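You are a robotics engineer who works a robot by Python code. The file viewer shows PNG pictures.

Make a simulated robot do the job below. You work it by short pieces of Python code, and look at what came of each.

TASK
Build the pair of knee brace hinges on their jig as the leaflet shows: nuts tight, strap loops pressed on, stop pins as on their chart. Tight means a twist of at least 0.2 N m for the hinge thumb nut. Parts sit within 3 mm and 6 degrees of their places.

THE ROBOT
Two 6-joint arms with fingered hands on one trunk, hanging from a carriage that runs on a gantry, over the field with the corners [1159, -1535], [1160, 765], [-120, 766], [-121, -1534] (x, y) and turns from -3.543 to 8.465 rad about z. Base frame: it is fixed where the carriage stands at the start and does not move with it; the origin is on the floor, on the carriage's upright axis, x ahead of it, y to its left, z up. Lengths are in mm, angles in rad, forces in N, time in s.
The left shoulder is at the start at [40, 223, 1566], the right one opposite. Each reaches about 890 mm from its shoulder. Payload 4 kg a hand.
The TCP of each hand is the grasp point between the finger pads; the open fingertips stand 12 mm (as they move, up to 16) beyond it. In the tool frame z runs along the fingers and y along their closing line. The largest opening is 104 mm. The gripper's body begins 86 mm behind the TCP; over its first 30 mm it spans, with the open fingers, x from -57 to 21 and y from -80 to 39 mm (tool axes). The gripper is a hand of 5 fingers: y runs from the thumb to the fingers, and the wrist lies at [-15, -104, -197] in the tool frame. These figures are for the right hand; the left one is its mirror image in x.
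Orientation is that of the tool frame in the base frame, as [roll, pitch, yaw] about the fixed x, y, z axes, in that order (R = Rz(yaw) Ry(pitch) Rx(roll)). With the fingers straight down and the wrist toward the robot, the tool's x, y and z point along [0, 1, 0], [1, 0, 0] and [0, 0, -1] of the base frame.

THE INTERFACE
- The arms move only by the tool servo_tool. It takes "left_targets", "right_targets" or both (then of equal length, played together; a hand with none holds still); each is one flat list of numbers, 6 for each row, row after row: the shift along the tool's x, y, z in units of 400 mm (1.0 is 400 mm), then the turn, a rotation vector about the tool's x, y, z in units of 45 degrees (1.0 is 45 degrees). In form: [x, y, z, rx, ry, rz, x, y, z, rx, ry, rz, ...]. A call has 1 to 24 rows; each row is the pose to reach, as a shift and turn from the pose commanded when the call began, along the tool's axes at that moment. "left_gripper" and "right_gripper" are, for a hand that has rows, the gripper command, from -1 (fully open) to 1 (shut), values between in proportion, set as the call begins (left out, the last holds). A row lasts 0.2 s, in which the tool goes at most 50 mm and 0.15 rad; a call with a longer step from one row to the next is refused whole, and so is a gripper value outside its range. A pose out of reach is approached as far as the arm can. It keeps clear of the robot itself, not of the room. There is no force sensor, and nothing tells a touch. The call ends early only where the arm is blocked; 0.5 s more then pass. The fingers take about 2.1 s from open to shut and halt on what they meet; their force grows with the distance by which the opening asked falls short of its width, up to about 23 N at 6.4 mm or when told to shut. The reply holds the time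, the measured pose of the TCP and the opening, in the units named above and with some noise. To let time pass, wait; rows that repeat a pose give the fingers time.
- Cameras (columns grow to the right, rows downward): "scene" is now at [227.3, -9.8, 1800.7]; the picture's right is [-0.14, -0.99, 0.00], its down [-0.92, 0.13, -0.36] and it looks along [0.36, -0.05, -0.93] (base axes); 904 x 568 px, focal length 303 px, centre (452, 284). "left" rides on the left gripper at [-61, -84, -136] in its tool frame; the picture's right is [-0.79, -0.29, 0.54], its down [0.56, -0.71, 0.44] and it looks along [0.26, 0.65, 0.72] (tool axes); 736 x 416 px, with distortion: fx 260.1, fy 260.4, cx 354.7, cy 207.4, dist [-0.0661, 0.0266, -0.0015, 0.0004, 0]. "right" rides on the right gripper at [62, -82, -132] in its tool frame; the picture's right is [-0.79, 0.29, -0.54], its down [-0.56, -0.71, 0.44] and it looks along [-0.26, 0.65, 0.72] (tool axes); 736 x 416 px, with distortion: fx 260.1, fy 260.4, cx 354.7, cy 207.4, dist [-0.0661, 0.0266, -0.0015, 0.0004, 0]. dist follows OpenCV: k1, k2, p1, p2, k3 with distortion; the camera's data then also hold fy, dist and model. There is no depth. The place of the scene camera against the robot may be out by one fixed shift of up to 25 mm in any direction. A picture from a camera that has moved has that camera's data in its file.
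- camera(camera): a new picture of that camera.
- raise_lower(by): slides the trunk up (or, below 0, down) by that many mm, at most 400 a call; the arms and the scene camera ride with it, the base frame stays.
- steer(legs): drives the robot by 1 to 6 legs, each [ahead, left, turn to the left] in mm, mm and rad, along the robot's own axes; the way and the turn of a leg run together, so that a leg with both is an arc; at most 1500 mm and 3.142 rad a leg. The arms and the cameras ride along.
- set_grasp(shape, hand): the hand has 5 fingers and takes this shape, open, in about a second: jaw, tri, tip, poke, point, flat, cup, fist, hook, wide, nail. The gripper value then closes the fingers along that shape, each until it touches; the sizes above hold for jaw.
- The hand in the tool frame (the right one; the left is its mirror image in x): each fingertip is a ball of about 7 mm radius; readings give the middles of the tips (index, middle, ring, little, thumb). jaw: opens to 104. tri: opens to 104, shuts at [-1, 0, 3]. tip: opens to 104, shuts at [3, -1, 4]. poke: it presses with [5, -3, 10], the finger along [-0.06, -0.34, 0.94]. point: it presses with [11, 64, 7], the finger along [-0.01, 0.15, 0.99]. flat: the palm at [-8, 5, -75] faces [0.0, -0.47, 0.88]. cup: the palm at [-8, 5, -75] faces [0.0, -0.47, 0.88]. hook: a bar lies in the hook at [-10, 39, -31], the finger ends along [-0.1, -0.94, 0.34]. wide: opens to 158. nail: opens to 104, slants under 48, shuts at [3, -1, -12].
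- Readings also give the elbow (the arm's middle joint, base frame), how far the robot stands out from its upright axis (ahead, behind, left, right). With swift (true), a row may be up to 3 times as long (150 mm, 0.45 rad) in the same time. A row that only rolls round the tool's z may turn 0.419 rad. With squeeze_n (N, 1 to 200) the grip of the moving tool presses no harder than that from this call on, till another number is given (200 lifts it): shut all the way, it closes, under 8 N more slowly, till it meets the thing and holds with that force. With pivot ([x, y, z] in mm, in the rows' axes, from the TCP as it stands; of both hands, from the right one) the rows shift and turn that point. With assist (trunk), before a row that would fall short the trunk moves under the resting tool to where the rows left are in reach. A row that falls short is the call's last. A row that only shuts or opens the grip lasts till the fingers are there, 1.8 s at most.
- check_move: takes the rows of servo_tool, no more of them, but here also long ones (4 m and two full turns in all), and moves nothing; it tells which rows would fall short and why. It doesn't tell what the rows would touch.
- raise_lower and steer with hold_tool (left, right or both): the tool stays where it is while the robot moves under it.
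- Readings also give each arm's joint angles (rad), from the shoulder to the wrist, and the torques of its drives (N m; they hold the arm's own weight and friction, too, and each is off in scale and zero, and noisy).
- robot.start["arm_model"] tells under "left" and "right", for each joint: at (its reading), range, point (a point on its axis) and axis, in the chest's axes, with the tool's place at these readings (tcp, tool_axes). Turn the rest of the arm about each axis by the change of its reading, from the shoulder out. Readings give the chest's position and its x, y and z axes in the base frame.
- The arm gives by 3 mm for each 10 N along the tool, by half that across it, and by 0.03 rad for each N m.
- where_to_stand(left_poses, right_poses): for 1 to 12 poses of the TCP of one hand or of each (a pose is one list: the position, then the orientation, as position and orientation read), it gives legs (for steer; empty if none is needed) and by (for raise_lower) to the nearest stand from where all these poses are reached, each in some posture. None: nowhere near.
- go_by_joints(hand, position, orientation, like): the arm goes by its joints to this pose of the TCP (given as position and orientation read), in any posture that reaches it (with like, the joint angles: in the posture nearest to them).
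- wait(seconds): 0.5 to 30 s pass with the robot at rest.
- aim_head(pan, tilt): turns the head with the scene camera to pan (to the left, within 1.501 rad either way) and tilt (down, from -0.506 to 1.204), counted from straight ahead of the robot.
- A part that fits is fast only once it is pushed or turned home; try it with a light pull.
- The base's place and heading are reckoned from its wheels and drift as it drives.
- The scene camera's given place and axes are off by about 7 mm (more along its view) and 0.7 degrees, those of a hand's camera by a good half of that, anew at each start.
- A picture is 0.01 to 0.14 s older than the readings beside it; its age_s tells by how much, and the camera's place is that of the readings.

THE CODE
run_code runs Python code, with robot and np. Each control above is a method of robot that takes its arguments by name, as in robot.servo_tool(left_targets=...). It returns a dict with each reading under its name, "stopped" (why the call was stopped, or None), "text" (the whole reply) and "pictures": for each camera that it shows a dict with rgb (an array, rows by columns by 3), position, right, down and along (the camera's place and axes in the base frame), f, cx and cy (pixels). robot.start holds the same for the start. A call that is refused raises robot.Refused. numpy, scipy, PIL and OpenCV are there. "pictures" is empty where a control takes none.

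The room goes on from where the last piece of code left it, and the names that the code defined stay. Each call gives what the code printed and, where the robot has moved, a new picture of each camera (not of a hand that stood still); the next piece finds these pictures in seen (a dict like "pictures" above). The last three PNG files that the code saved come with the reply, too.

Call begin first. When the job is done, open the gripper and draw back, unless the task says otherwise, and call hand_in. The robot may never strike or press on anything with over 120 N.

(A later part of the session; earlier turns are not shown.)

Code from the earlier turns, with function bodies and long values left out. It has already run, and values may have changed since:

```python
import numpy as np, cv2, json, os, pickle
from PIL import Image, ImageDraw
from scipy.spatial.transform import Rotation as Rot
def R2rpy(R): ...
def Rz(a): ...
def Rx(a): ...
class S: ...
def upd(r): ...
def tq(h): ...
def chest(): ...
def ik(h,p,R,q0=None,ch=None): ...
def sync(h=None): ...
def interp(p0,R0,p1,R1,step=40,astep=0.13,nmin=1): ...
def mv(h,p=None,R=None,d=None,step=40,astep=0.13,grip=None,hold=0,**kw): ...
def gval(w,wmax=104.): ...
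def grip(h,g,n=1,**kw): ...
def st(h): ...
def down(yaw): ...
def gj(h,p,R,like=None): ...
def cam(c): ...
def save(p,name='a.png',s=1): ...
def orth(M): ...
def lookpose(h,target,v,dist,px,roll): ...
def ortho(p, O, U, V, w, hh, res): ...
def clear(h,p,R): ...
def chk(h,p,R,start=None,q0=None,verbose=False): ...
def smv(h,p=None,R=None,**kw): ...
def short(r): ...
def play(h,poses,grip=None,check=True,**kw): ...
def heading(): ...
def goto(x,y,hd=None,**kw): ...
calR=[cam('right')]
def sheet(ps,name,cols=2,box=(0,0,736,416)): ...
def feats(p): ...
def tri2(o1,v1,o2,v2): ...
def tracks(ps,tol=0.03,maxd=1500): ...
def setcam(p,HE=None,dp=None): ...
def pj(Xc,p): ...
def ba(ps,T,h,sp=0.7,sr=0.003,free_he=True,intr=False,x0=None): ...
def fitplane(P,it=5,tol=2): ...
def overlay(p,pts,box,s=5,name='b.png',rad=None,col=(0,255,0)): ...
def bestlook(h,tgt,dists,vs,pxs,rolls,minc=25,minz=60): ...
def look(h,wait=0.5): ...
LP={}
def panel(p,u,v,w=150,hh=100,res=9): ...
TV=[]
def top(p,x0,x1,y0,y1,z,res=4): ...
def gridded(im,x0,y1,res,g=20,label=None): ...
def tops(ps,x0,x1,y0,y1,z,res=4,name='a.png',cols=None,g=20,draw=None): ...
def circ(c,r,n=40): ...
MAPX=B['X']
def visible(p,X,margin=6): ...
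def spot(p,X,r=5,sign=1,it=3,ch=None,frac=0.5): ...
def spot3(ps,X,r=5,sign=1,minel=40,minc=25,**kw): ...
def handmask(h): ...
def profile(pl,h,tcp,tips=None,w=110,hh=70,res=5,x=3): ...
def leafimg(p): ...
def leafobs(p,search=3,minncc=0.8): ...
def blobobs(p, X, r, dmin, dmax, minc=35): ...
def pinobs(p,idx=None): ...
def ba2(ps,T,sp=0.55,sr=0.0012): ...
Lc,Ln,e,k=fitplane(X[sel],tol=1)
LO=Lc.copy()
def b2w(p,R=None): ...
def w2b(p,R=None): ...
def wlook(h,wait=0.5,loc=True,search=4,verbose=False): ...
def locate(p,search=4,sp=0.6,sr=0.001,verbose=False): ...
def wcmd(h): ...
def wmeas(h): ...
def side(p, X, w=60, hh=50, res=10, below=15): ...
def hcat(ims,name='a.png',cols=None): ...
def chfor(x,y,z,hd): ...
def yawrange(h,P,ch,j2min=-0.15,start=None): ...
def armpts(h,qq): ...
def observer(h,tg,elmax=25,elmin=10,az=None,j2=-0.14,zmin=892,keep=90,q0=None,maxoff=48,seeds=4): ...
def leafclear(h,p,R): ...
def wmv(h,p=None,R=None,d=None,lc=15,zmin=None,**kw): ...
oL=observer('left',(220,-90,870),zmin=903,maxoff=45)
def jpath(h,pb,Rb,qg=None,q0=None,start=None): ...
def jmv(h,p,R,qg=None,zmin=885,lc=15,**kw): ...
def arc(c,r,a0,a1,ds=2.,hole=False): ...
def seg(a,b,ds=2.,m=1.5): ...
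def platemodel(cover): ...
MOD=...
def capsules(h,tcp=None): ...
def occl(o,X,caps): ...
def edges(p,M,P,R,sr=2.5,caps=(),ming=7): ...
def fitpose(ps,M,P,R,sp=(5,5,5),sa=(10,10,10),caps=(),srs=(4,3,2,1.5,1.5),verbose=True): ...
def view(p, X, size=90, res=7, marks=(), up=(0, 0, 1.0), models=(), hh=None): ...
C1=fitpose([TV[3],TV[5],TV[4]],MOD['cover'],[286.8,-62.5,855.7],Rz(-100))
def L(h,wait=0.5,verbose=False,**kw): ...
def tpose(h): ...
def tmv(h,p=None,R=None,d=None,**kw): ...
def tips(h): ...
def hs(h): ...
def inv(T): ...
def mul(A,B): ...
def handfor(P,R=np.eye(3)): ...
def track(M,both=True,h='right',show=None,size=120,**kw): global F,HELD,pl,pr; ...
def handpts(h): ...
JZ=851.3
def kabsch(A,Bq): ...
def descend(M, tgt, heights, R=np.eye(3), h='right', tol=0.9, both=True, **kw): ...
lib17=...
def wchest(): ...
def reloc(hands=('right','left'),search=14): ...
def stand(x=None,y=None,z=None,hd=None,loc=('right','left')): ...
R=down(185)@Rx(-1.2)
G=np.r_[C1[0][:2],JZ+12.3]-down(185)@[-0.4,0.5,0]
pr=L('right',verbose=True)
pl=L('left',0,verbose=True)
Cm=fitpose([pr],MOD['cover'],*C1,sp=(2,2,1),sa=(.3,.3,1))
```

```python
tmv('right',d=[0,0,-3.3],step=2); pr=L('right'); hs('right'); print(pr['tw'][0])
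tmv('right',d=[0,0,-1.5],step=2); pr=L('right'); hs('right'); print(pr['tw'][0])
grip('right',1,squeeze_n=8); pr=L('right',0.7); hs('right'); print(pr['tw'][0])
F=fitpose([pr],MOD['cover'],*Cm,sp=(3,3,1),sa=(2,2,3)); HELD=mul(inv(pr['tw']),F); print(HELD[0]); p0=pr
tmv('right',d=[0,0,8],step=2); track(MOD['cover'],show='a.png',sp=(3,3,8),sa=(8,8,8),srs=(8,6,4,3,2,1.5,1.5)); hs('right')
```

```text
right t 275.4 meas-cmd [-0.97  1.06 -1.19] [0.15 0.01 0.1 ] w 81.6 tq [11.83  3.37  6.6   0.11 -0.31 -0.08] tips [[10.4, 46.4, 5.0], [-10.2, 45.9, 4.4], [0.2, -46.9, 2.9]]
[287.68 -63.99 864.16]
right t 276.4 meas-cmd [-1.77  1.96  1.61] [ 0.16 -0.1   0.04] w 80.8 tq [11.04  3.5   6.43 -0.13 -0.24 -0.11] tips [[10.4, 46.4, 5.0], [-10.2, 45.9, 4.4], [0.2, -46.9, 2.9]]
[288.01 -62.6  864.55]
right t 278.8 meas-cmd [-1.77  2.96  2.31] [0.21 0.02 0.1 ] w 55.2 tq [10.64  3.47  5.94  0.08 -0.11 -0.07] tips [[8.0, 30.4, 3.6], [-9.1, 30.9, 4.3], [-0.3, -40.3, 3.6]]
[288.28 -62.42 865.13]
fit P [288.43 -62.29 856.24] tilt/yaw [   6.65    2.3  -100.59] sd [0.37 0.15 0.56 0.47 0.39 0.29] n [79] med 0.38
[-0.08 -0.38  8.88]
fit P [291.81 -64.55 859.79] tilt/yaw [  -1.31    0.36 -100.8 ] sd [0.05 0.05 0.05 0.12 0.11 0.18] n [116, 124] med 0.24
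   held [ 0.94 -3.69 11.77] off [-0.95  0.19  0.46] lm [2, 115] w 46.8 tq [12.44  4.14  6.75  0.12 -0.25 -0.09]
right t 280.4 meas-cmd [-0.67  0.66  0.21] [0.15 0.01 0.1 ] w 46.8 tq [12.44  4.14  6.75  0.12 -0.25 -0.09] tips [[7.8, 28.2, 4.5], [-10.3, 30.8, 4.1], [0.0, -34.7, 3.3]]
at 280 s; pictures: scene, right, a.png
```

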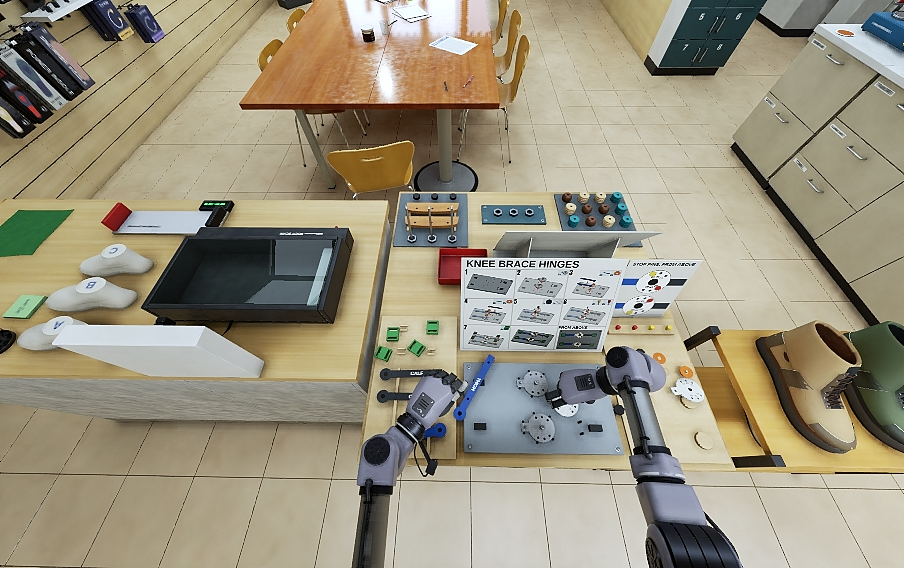

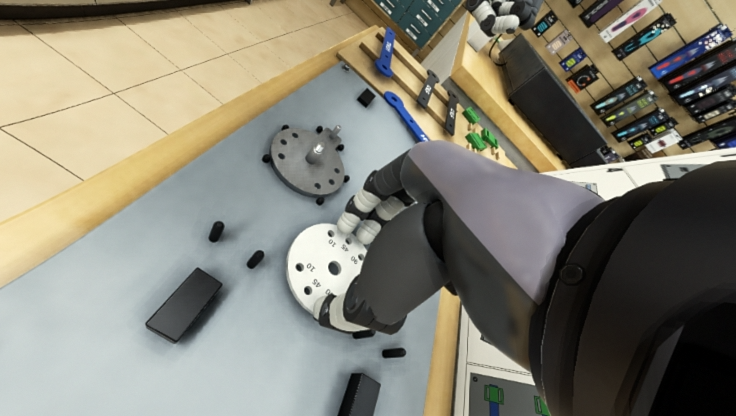

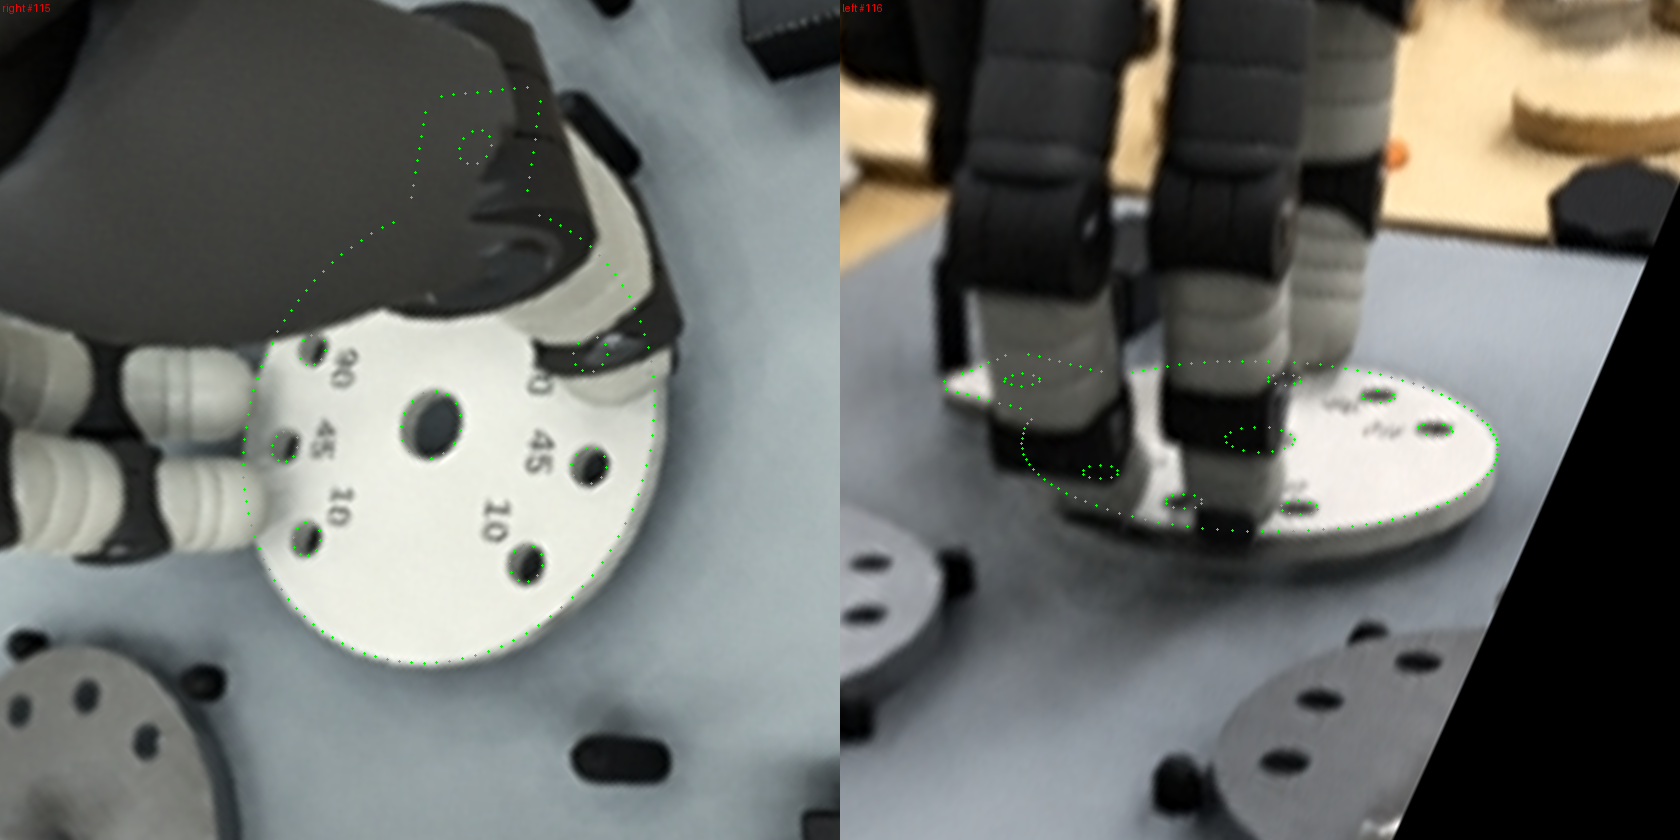

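```python
for k in range(2):
    upd(robot.wait(seconds=3)); track(MOD['cover'],sp=(3,3,4),sa=(8,8,8)); hs('right')
hcat([view(pl,F[0],110,12,hh=60)])
```

```text
fit P [291.86 -64.46 859.8 ] tilt/yaw [  -1.3     0.33 -100.8 ] sd [0.05 0.05 0.05 0.12 0.12 0.18] n [116, 122] med 0.24
   held [ 0.95 -3.75 11.66] off [-0.96  0.29  0.37] lm [2, 115] w 46.8 tq [11.84  3.88  6.94  0.08 -0.29 -0.08]
right t 283.9 meas-cmd [-0.67  0.76  0.21] [0.15 0.01 0.1 ] w 46.8 tq [11.84  3.88  6.94  0.08 -0.29 -0.08] tips [[7.8, 28.2, 4.5], [-10.3, 30.8, 4.1], [0.0, -34.7, 3.3]]
fit P [291.84 -64.45 859.8 ] tilt/yaw [  -1.27    0.35 -100.77] sd [0.05 0.05 0.05 0.12 0.11 0.18] n [116, 124] med 0.23
   held [ 0.93 -3.69 11.78] off [-0.9   0.29  0.48] lm [2, 115] w 46.8 tq [12.21  3.86  6.78  0.11 -0.3  -0.07]
right t 287.4 meas-cmd [-0.67  0.76  0.21] [0.15 0.01 0.1 ] w 46.8 tq [12.21  3.86  6.78  0.11 -0.3  -0.07] tips [[7.8, 28.2, 4.5], [-10.3, 30.8, 4.1], [0.0, -34.7, 3.3]]
at 287 s; pictures: scene, a.png
```

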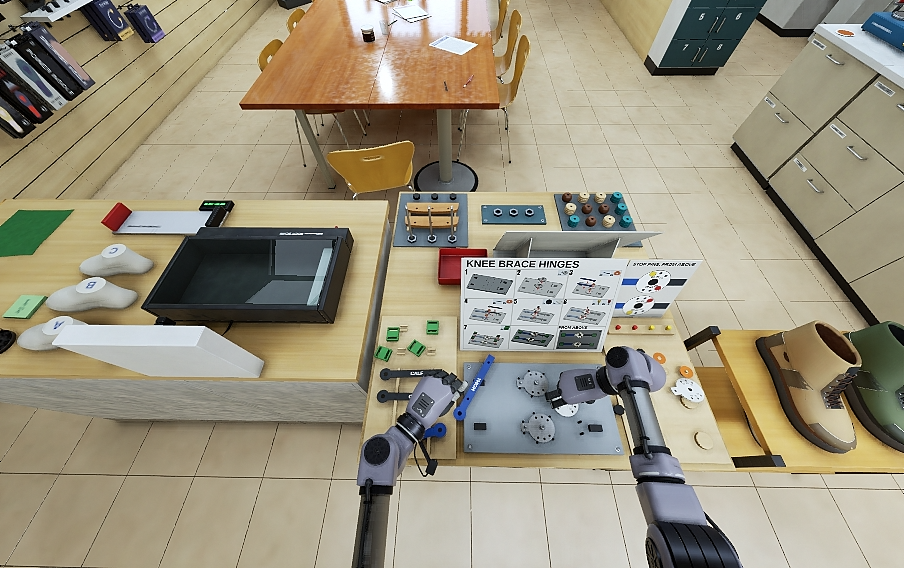

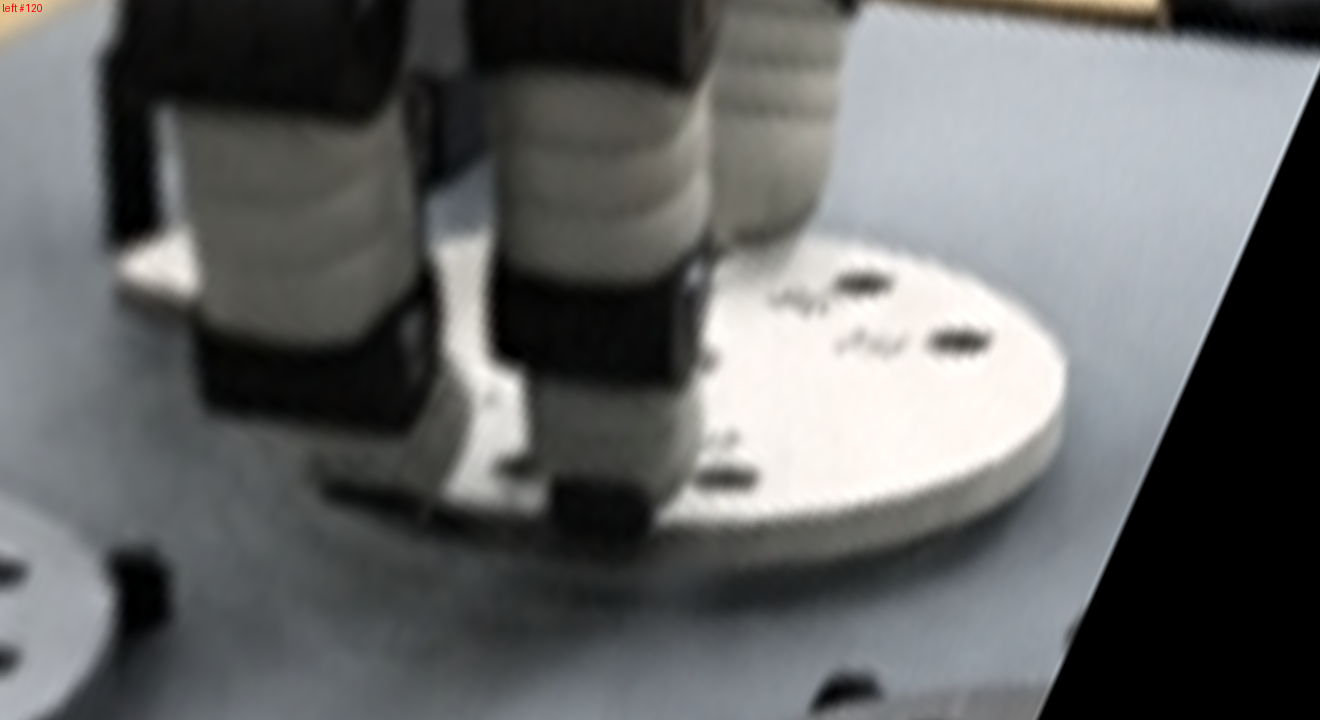

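```python
MOD['pad']=dict(E=arc((0,0),20,0,360),t=8.,bottom=False)
lastB=[p for p in S.pics if p['id'] in(85,86,87,88,89)]
PAD={}
for n,xy in dict(a=(511.5,-55),c=(625.5,-148.5)).items():
    PAD[n]=fitpose([TV[0],TV[1]]+([TV[2]] if n=='a' else []),MOD['pad'],[*xy,854],np.eye(3),sa=(.01,.01,.01))[0]
PAD['b']=fitpose([S.pics[89]],MOD['pad'],[512,-148.5,PAD['a'][2]],np.eye(3),sp=(3,3,.01),sa=(.01,.01,.01))[0]
hcat([view(TV[1],PAD['a'],70,7,models=[(MOD['pad'],PAD['a'],np.eye(3))]),view(S.pics[89],PAD['b'],70,7,models=[(MOD['pad'],PAD['b'],np.eye(3))]),side(pl,PAD['b'],70,70,7,30)])
P=np.r_[PAD['b'][:2],PAD['b'][2]+4]
hp,hR=handfor(P+[0,0,20],Rz(-115)); print(hp,ik('right',*w2b(hp,hR)))
```

```text
fit P [512.28 -54.99 857.2 ] tilt/yaw [-0. -0. -0.] sd [0.08 0.14 0.26 0.01 0.01 0.01] n [37, 54, 38] med 0.38
fit P [ 626.73 -149.17  852.8 ] tilt/yaw [-0.  0. -0.] sd [0.12 0.08 0.3  0.01 0.01 0.01] n [45, 45] med 0.43
fit P [ 512.53 -149.73  857.2 ] tilt/yaw [-0.  0. -0.] sd [0.12 0.13 0.01 0.01 0.01 0.01] n [33] med 0.36
[ 509.12 -148.13  893.  ] (array([ 0.07,  0.69,  0.  ,  1.13,  1.37, -1.44, -1.82]), 4.814092518309682e-10)
at 287 s; pictures: a.png
```

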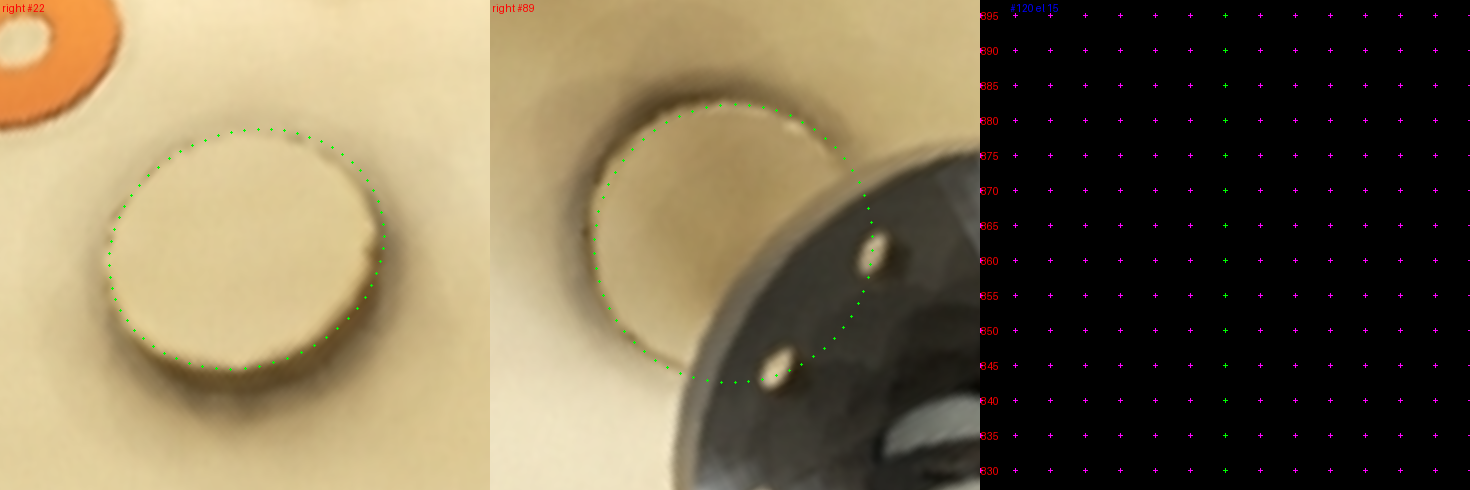

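```python
P=np.array([512.5,-149.3,861.3])
tmv('right',d=[0,-4,0],step=2); tmv('right',d=[0,0,24],step=4); track(MOD['cover'],sp=(3,3,4),sa=(8,8,8))
tmv('right',*handfor([400,-120,884],Rz(-108)),step=12,astep=.04)
tmv('right',*handfor(P+[0,0,22],Rz(-115)),step=12,astep=.04)
tmv('right',*handfor(P+[0,0,5],Rz(-115)),step=4); track(MOD['cover'],both=False,show='a.png')
```

```text
fit P [291.83 -68.   884.51] tilt/yaw [  -1.17    0.41 -100.73] sd [0.06 0.04 0.05 0.11 0.11 0.19] n [111, 133] med 0.21
   held [ 1.04 -3.63 11.8 ] off [-0.87  0.85  1.21] lm [2, 115] w 46.8 tq [11.9   3.87  6.86  0.12 -0.21 -0.04]
fit P [ 512.69 -148.98  865.82] tilt/yaw [   0.21   -0.39 -115.26] sd [0.26 0.18 0.54 0.41 0.51 0.22] n [113] med 0.19
   held [ 1.41 -4.28 10.88] off [-1.27  1.68 -0.2 ] lm [54] w 46.8 tq [ 8.32 12.94  5.04  0.06 -0.36 -0.06]
at 297 s; pictures: scene, right, a.png
```

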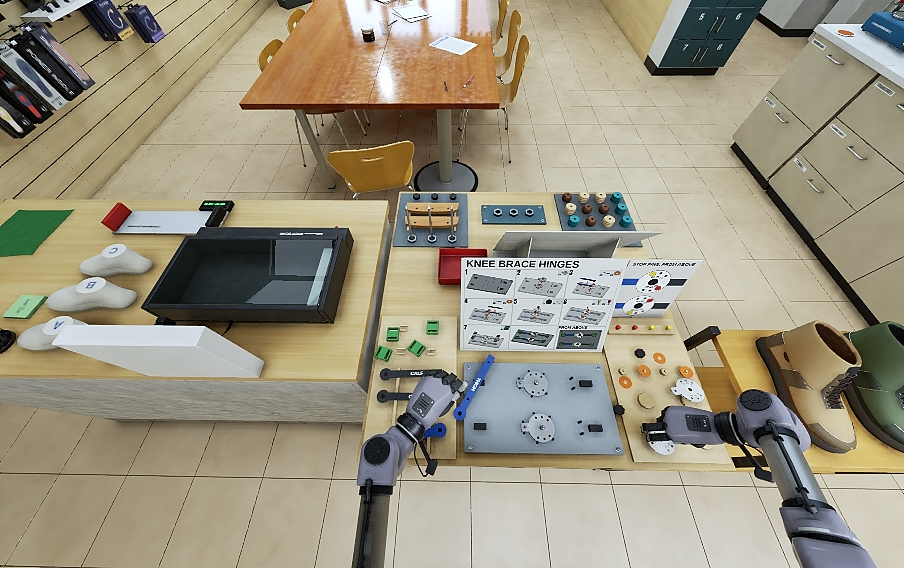

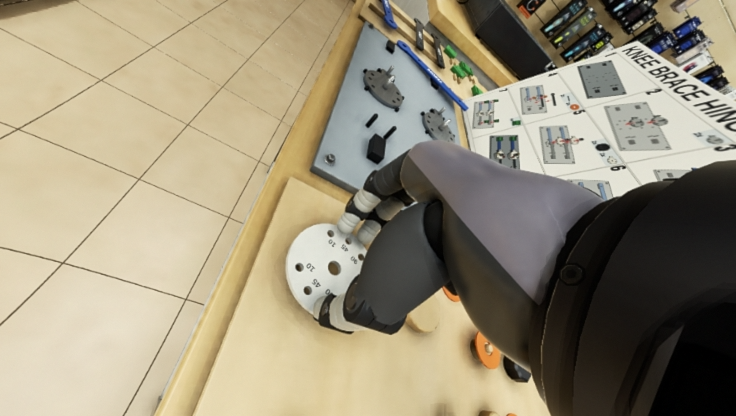

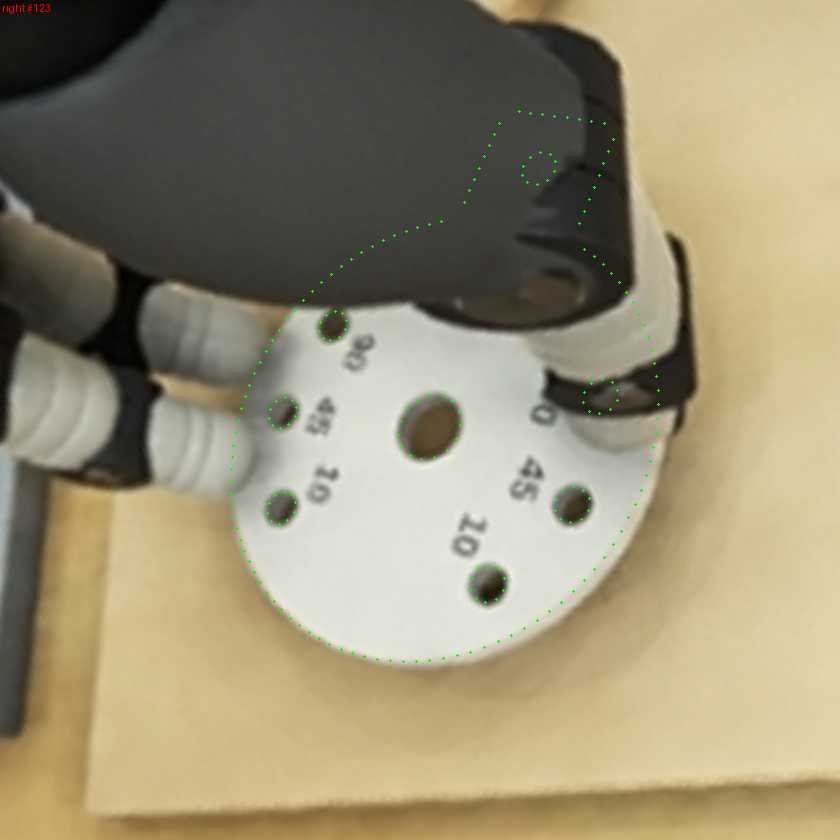

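```python
tmv('right',d=[0,0,-3.8],step=2); track(MOD['cover'],both=False)
grip('right',gval(82)); upd(robot.wait(seconds=0.5)); tmv('right',d=[0,0,35],step=8)
pr=L('right',verbose=True); C1=fitpose([pr],MOD['cover'],*F,sp=(4,4,2),sa=(3,3,5),srs=(6,4,3,2,1.5))
hcat([view(pr,C1[0],120,7,models=[(MOD['cover'],*C1)])])
```

```text
fit P [ 512.15 -149.09  861.73] tilt/yaw [   0.35   -0.37 -115.29] sd [0.27 0.18 0.54 0.4  0.49 0.22] n [114] med 0.20
   held [ 1.45 -4.34 10.77] off [-1.86  1.61 -0.59] lm [56] w 46.8 tq [ 8.54 12.82  5.19  0.05 -0.39 -0.07]
loc right #125 n 40 pins 1 med 0.09 dp [-0.41 -0.62 -0.77] [ 0.01 -0.01  0.02]
fit P [ 513.83 -149.52  861.2 ] tilt/yaw [  -0.28   -0.01 -115.04] sd [0.25 0.17 0.58 0.4  0.45 0.2 ] n [118] med 0.13
at 302 s; pictures: scene, right, a.png
```

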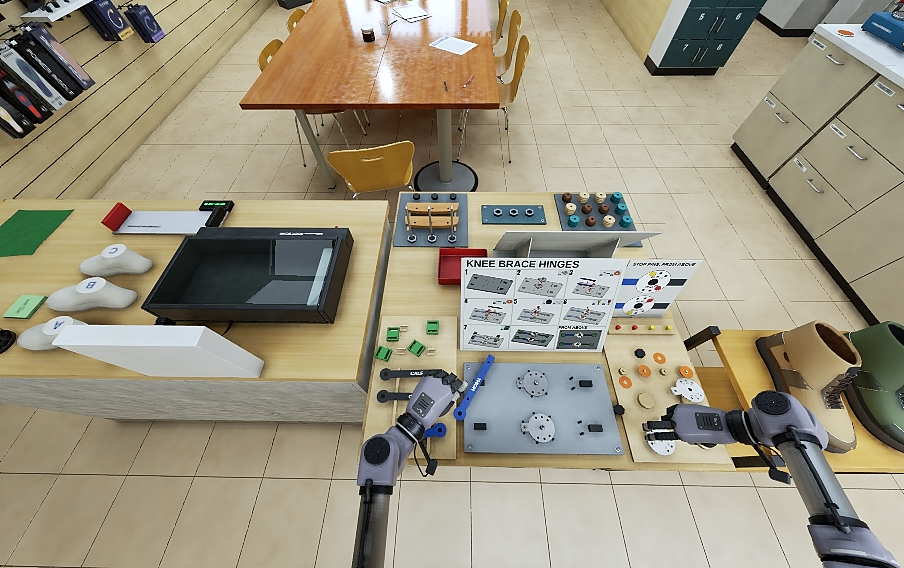

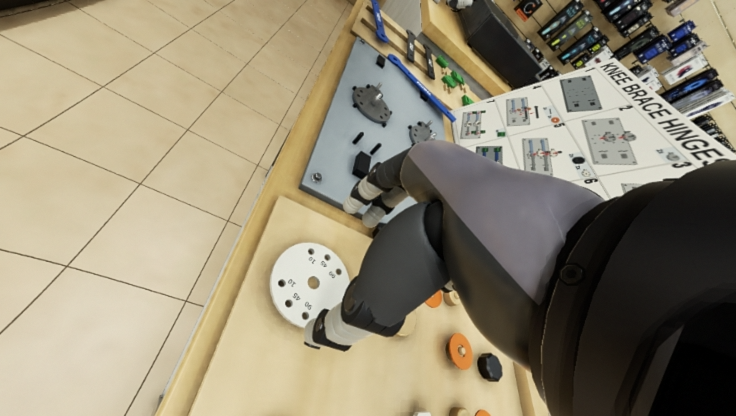

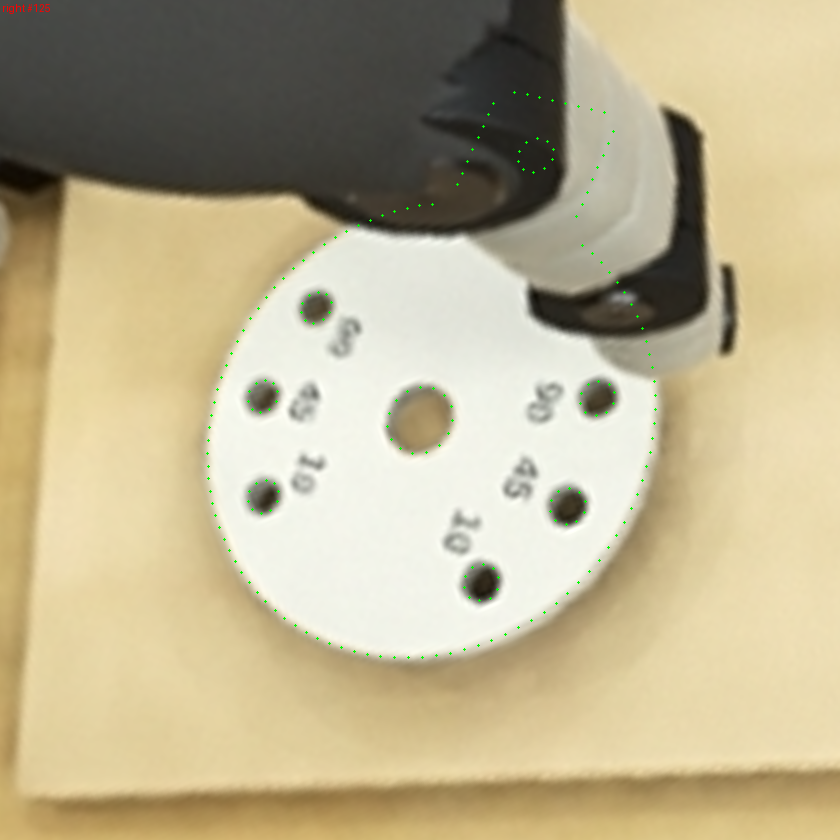

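```python
wmv('right',d=[0,0,40]); wmv('right',[400,-100,980],down(110))
upd(robot.set_grasp(shape='nail',hand='right')); grip('right',gval(43))
wmv('right',[320,-100,980],down(105))
stand(270,-470,1490)
print(wcmd('left')[0],wcmd('right')[0])
pr=L('right',verbose=True); pl=L('left',0,verbose=True)
WS={}
for n,X in dict(w1=(473.2,-4,848.2),w2=(592,65.5,848.2),w3=(529,24,858.5),w4=(646,24,858.5)).items():
    ps=[p for p in [TV[0],TV[1],S.pics[87],S.pics[89],pr] if visible(p,X,20)]
    MOD['washer']['t']=1.; WS[n]=fitpose(ps,MOD['washer'],X,np.eye(3),sa=(1,1,.01))
hcat([view(TV[0],WS[n][0],50,8,models=[(MOD['washer'],*WS[n])]) for n in WS]+[side(pl,WS[n][0],50,50,8,25) for n in WS],'a.png',4)
```

```text
stand [ 270.69 -470.36 1489.4 ] hd 89.95
  reloc right n 40 med 0.04 dp [-1.4  -2.29  0.6 ] [-0.05 -0.05  0.08]
  reloc left n 18 med 0.05 dp [ 0.61 -1.15 -0.24] [-0.02 -0.1   0.03]
  WB yaw -0.02 shift at the jig [-0.07 -0.99  0.28] chest [ 270.61 -472.21 1489.58]
[246.05 -22.8  981.88] [562.83 -80.7  977.58]
loc right #128 n 40 pins 3 med 0.04 dp [-0.98 -0.72  0.2 ] [-0.03 -0.02  0.03]
loc left #129 n 18 pins 1 med 0.06 dp [ 0.96  0.34 -0.1 ] [-0.03 -0.02 -0.  ]
fit P [474.04  -6.71 849.79] tilt/yaw [5.6  2.31 0.11] sd [0.05 0.12 0.21 0.45 0.55 0.01] n [56, 57, 45, 58, 65] med 0.48
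fit P [591.74  63.11 850.32] tilt/yaw [ 2.39 -1.65 -0.03] sd [0.12 0.25 0.31 0.47 0.53 0.01] n [65, 56, 45, 46] med 0.50
fit P [529.4   22.75 861.41] tilt/yaw [ 2.84 -1.26 -0.03] sd [0.06 0.2  0.27 0.43 0.51 0.01] n [65, 53, 42, 46, 65] med 0.54
fit P [644.06  20.44 863.24] tilt/yaw [-0.77 -1.54  0.01] sd [0.2  0.22 0.28 0.52 0.49 0.01] n [54, 45, 52] med 0.30
at 312 s; pictures: scene, right, left, a.png
```

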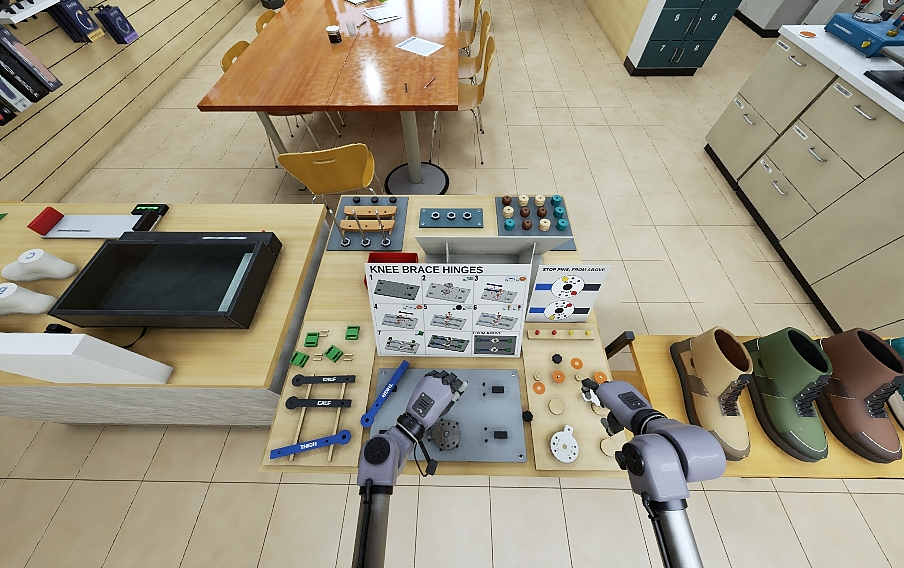

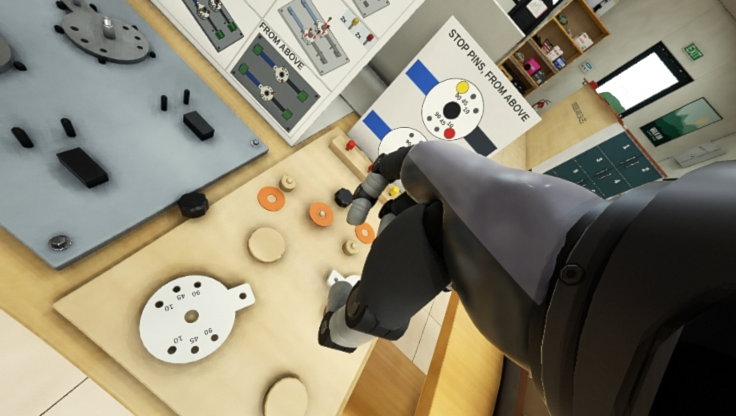

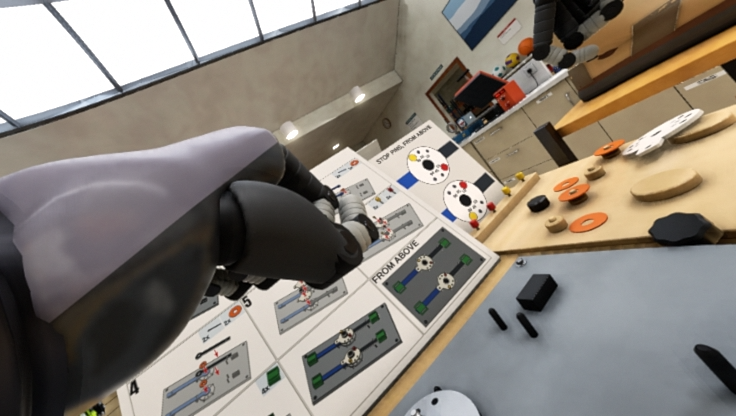

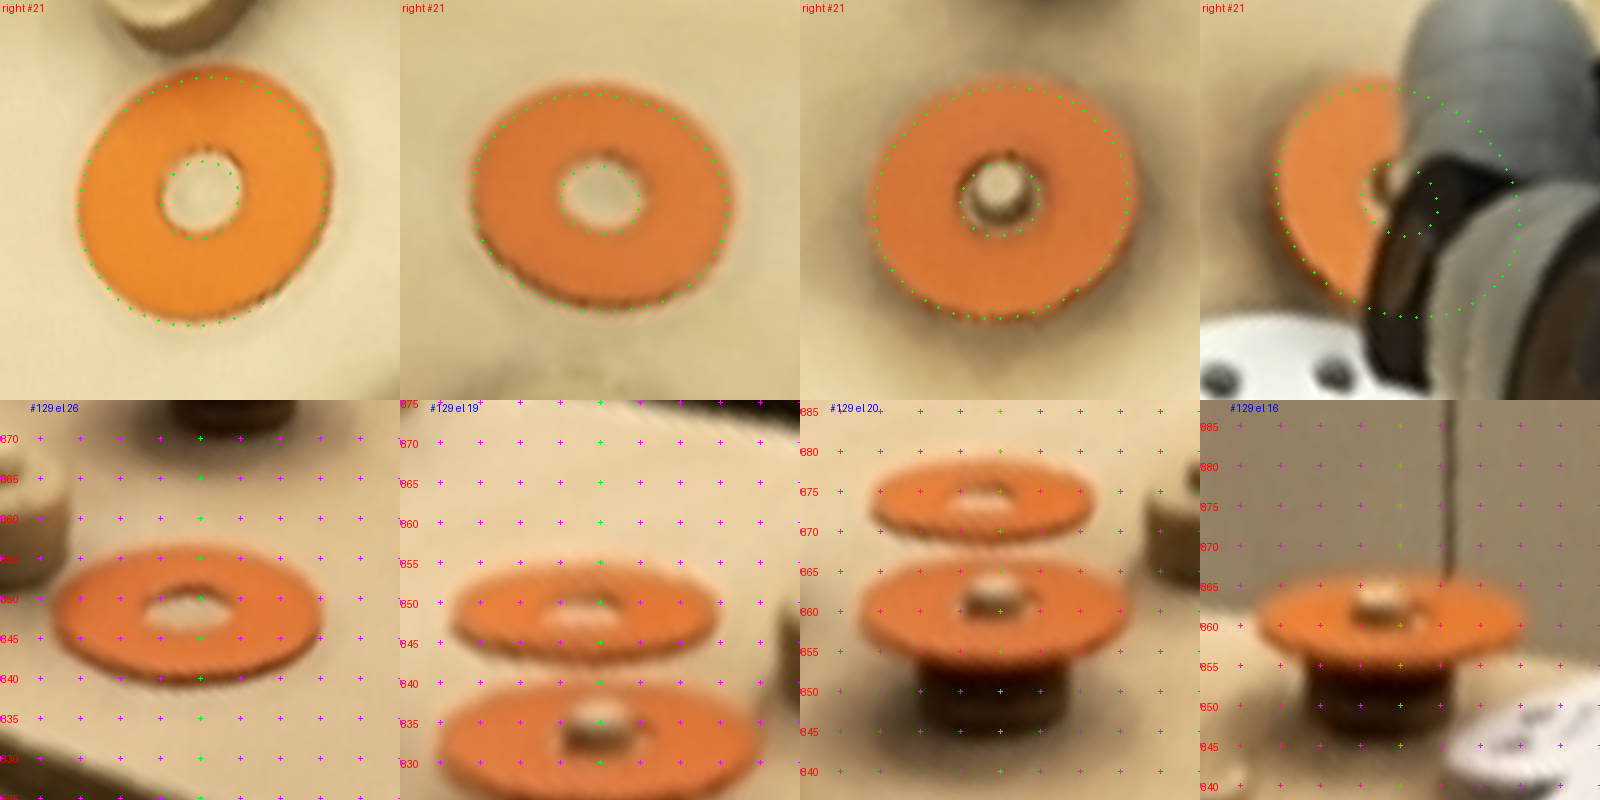

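```python
MOD['washer']=dict(E=np.vstack([arc((0,0),17,0,360),arc((0,0),5.5,0,360,hole=True)]),t=1.2)
for n,X in dict(w1=(473.2,-4,848.2),w2=(592,65.5,848.2),w3=(529,24,860.5),w4=(646,24,860.5)).items():
    ps=[p for p in [TV[0],TV[1],S.pics[87],S.pics[89],pr,pl] if visible(p,X,20)]
    WS[n]=fitpose(ps,MOD['washer'],X,np.eye(3),sa=(.3,.3,.01))
hcat([view(TV[0],WS[n][0],50,8,models=[(MOD['washer'],*WS[n])]) for n in WS]+[view(pl,WS[n][0],50,8,models=[(MOD['washer'],*WS[n])]) for n in WS],'a.png',4)
for n in WS: print(n,yawrange('right',w2b(WS[n][0]),chest()))
tops([TV[0]],420,680,-110,180,850,4,'b.png')
```

```text
fit P [473.54  -5.26 848.24] tilt/yaw [ 0.28 -0.06 -0.  ] sd [0.04 0.06 0.09 0.23 0.24 0.01] n [59, 53, 33, 59, 64, 48] med 0.31
fit P [592.25  65.19 848.46] tilt/yaw [ 0.28 -0.16 -0.  ] sd [0.07 0.12 0.13 0.24 0.25 0.01] n [60, 54, 41, 53, 48] med 0.28
fit P [529.42  23.56 860.61] tilt/yaw [-0.21  0.21 -0.  ] sd [0.05 0.1  0.11 0.24 0.24 0.01] n [60, 54, 38, 55, 61, 47] med 0.26
fit P [645.71  22.16 860.7 ] tilt/yaw [-0.18  0.14 -0.  ] sd [0.14 0.14 0.15 0.26 0.25 0.01] n [55, 50, 54, 47] med 0.30
w1 [[100, 200]]
w2 [[20, 140]]
w3 [[50, 180]]
w4 [[-20, 160]]
at 312 s; pictures: a.png, b.png
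```

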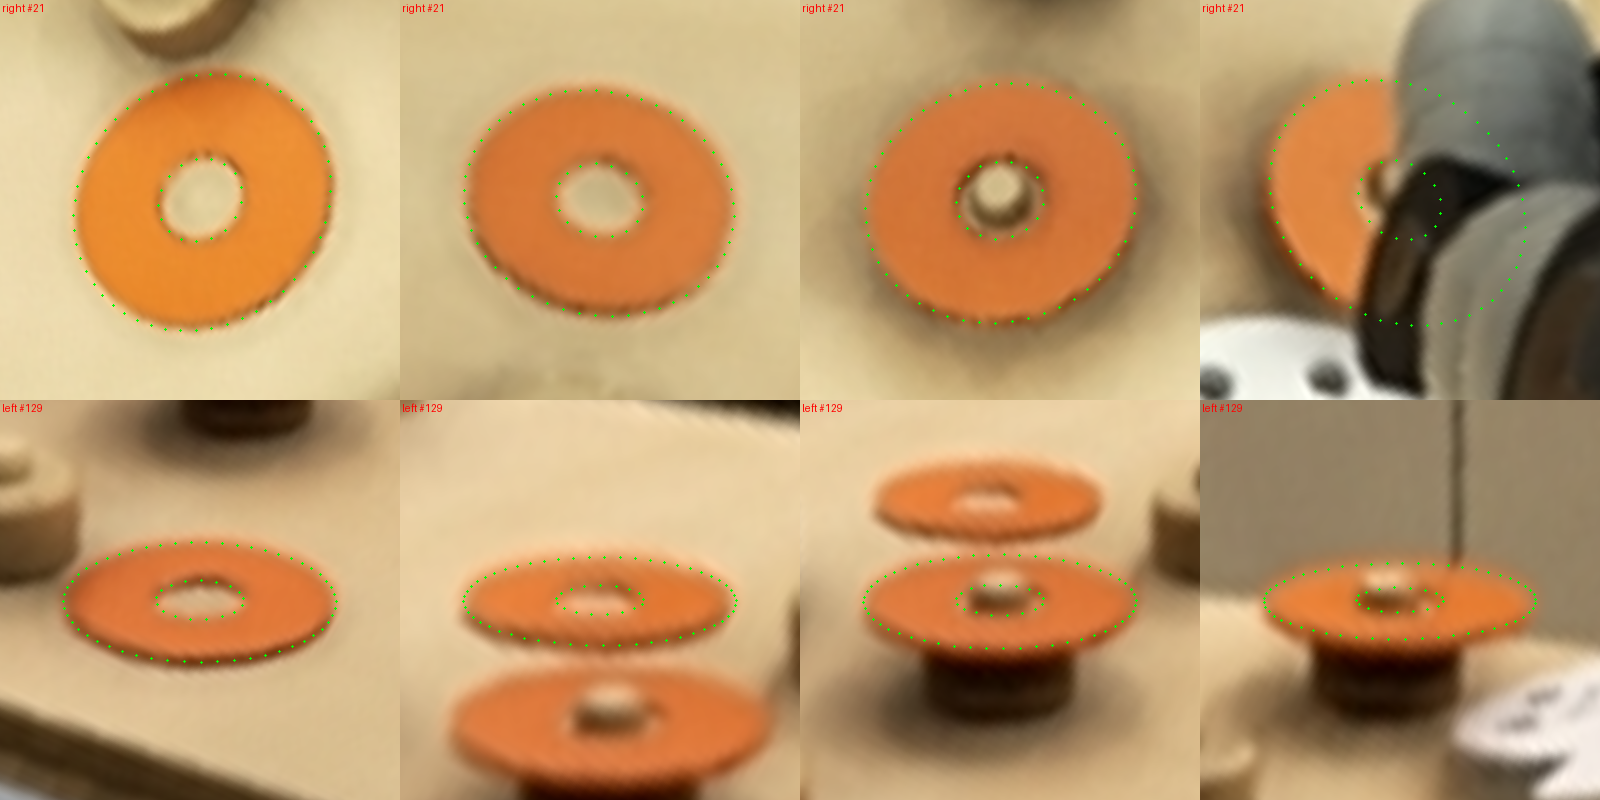

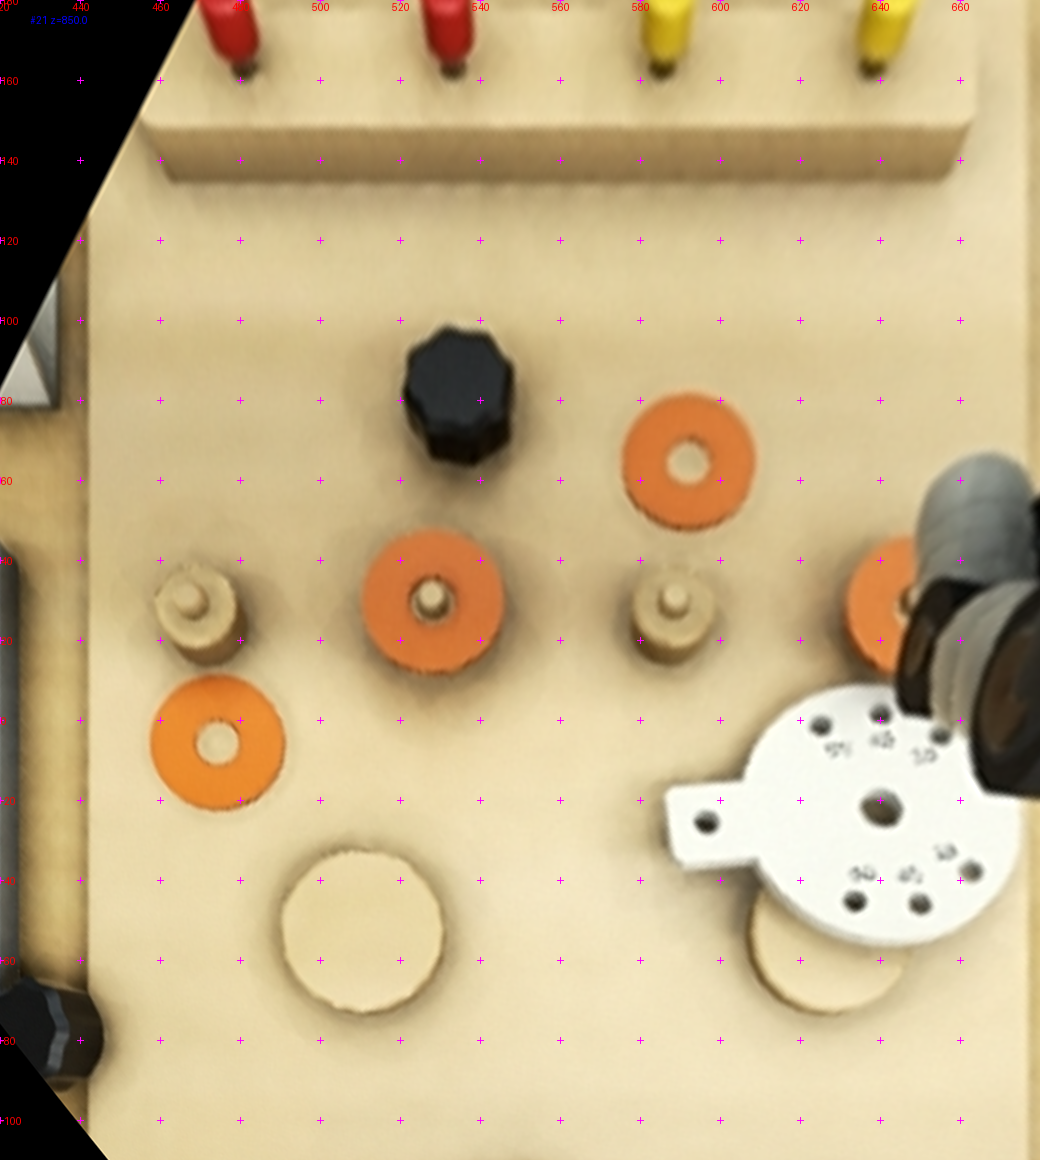

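```python
def approach(M,T0,Hn,heights,h='right',ax=np.array([0,0,1.]),both=False,sp=(2,2,.4),sa=(.2,.2,.01),show=None,size=90,turn=False):
    # Hn: wanted pose of the part in the hand; the part is re-measured at each height
    global pr,pl
    T=T0; o='left' if h=='right' else 'right'; offs=[]
    for k,z in enumerate(heights):
        Gp,GR=mul((T[0],T[1] if turn else T0[1]),inv(Hn)); tmv(h,Gp+ax*z,GR,step=40 if k==0 else (10 if z>10 else 4))
        pr=L(h); ps=[pr]
        if both: pl=L(o,0); ps.append(pl)
        T=fitpose(ps,M,*T0,sp=sp,sa=sa,verbose=False); rel=mul(inv(pr['tw']),T)
        print('  z',z,'part',T[0],np.degrees(R2rpy(T[1])),'in hand',rel[0],'err',rel[0]-Hn[0]-[0,0,z],'off',S.off[h][0],'lm',pr['nlm'],'tq',tq(h)[[0,3,5]])
    if show: hcat([view(p,T[0],size,840/size,models=[(M,*T)]) for p in ps],show)
    return T
upd(robot.set_grasp(shape='tri',hand='right')); grip('right',gval(44))
Hn=(np.array([-1,1,3.3]),down(122).T)
T=approach(MOD['washer'],WS['w3'],Hn,[50,18,5,0],both=True,show='a.png')
```

```text
z 50 part [529.67  23.64 860.56] [-0.19  0.25 -0.  ] in hand [-0.82  1.56 53.38] err [0.18 0.56 0.08] off [-0.09 -0.62  0.24] lm 38 tq [10.    8.38  0.5 ]
  z 18 part [529.81  23.56 860.83] [-0.17  0.24 -0.  ] in hand [-1.35  1.6  20.82] err [-0.35  0.6  -0.48] off [ 0.15 -1.41  0.02] lm 21 tq [10.48  7.91  0.37]
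Traceback (most recent call last):
  File "code62", line 16, in <module>
    T=approach(MOD['washer'],WS['w3'],Hn,[50,18,5,0],both=True,show='a.png')
  File "code62", line 7, in approach
    Gp,GR=mul((T[0],T[1] if turn else T0[1]),inv(Hn)); tmv(h,Gp+ax*z,GR,step=40 if k==0 else (10 if z>10 else 4))
                                                       ~~~^^^^^^^^^^^^^^^^^^^^^^^^^^^^^^^^^^^^^^^^^^^^^^^^^^^^^^^
RuntimeError: leaflet clearance 15
at 318 s; pictures: scene, right
```

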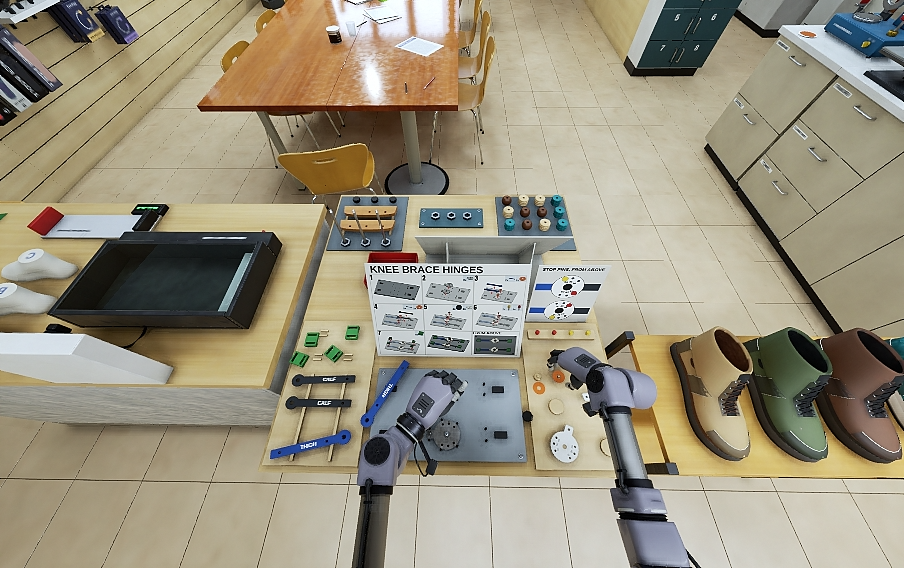

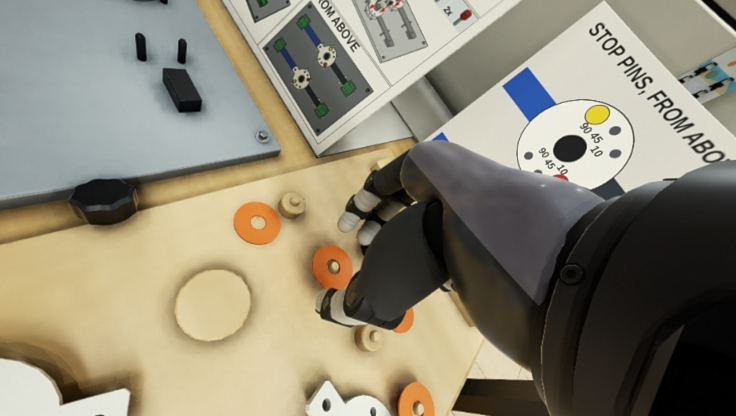

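```python
X=MAPX; sel=(X[:,0]>465)&(X[:,0]<680)&(X[:,1]>150)&(X[:,1]<350)&(X[:,2]>880)
Cc,Cn,e,k=fitplane(X[sel],tol=1.5); print(Cc,Cn,e,k,(Cc-LO)@Ln)
S.chartoff=-(Cc-LO)@Ln-4
CU=np.cross([0,0,1],Cn); CU/=np.linalg.norm(CU); CV=np.cross(CU,Cn)
Image.fromarray(np.hstack([ortho(p,Cc-CU*110-CV*100,CU,CV,230,230,3.5) for p in (LP['p6'],calR[10])])).save('b.png')
def leafclear(h,p,R):
    X=p+handpts(h)@R.T; k=(X[:,0]>-30)&(X[:,0]<690)&(X[:,2]<1150)
    if not k.any(): return 999
    d=(X[k]-LO)@Ln; d=np.where(X[k,0]>440,np.minimum(d+S.chartoff,np.hypot(np.maximum(d,0),X[k,0]-440)),d)
    return d.min()
T=approach(MOD['washer'],WS['w3'],Hn,[5,0],both=True,show='a.png')
```

```text
[ 549.07  244.91 1013.21] [ 0.01 -0.97  0.25] 0.7865172924946195 112 -56.25002029987169
  z 5 part [529.64  23.36 860.97] [-0.15  0.21 -0.  ] in hand [-0.74  0.25  7.67] err [ 0.26 -0.75 -0.63] off [ 0.2  -0.78 -0.24] lm 16 tq [10.62  7.8   0.39]
  z 0 part [529.65  23.3  860.96] [-0.17  0.21 -0.  ] in hand [-1.07  0.25  2.7 ] err [-0.07 -0.75 -0.6 ] off [-0.23 -0.26 -0.85] lm 15 tq [10.98  7.6   0.39]
at 321 s; pictures: scene, right, b.png, a.png
```

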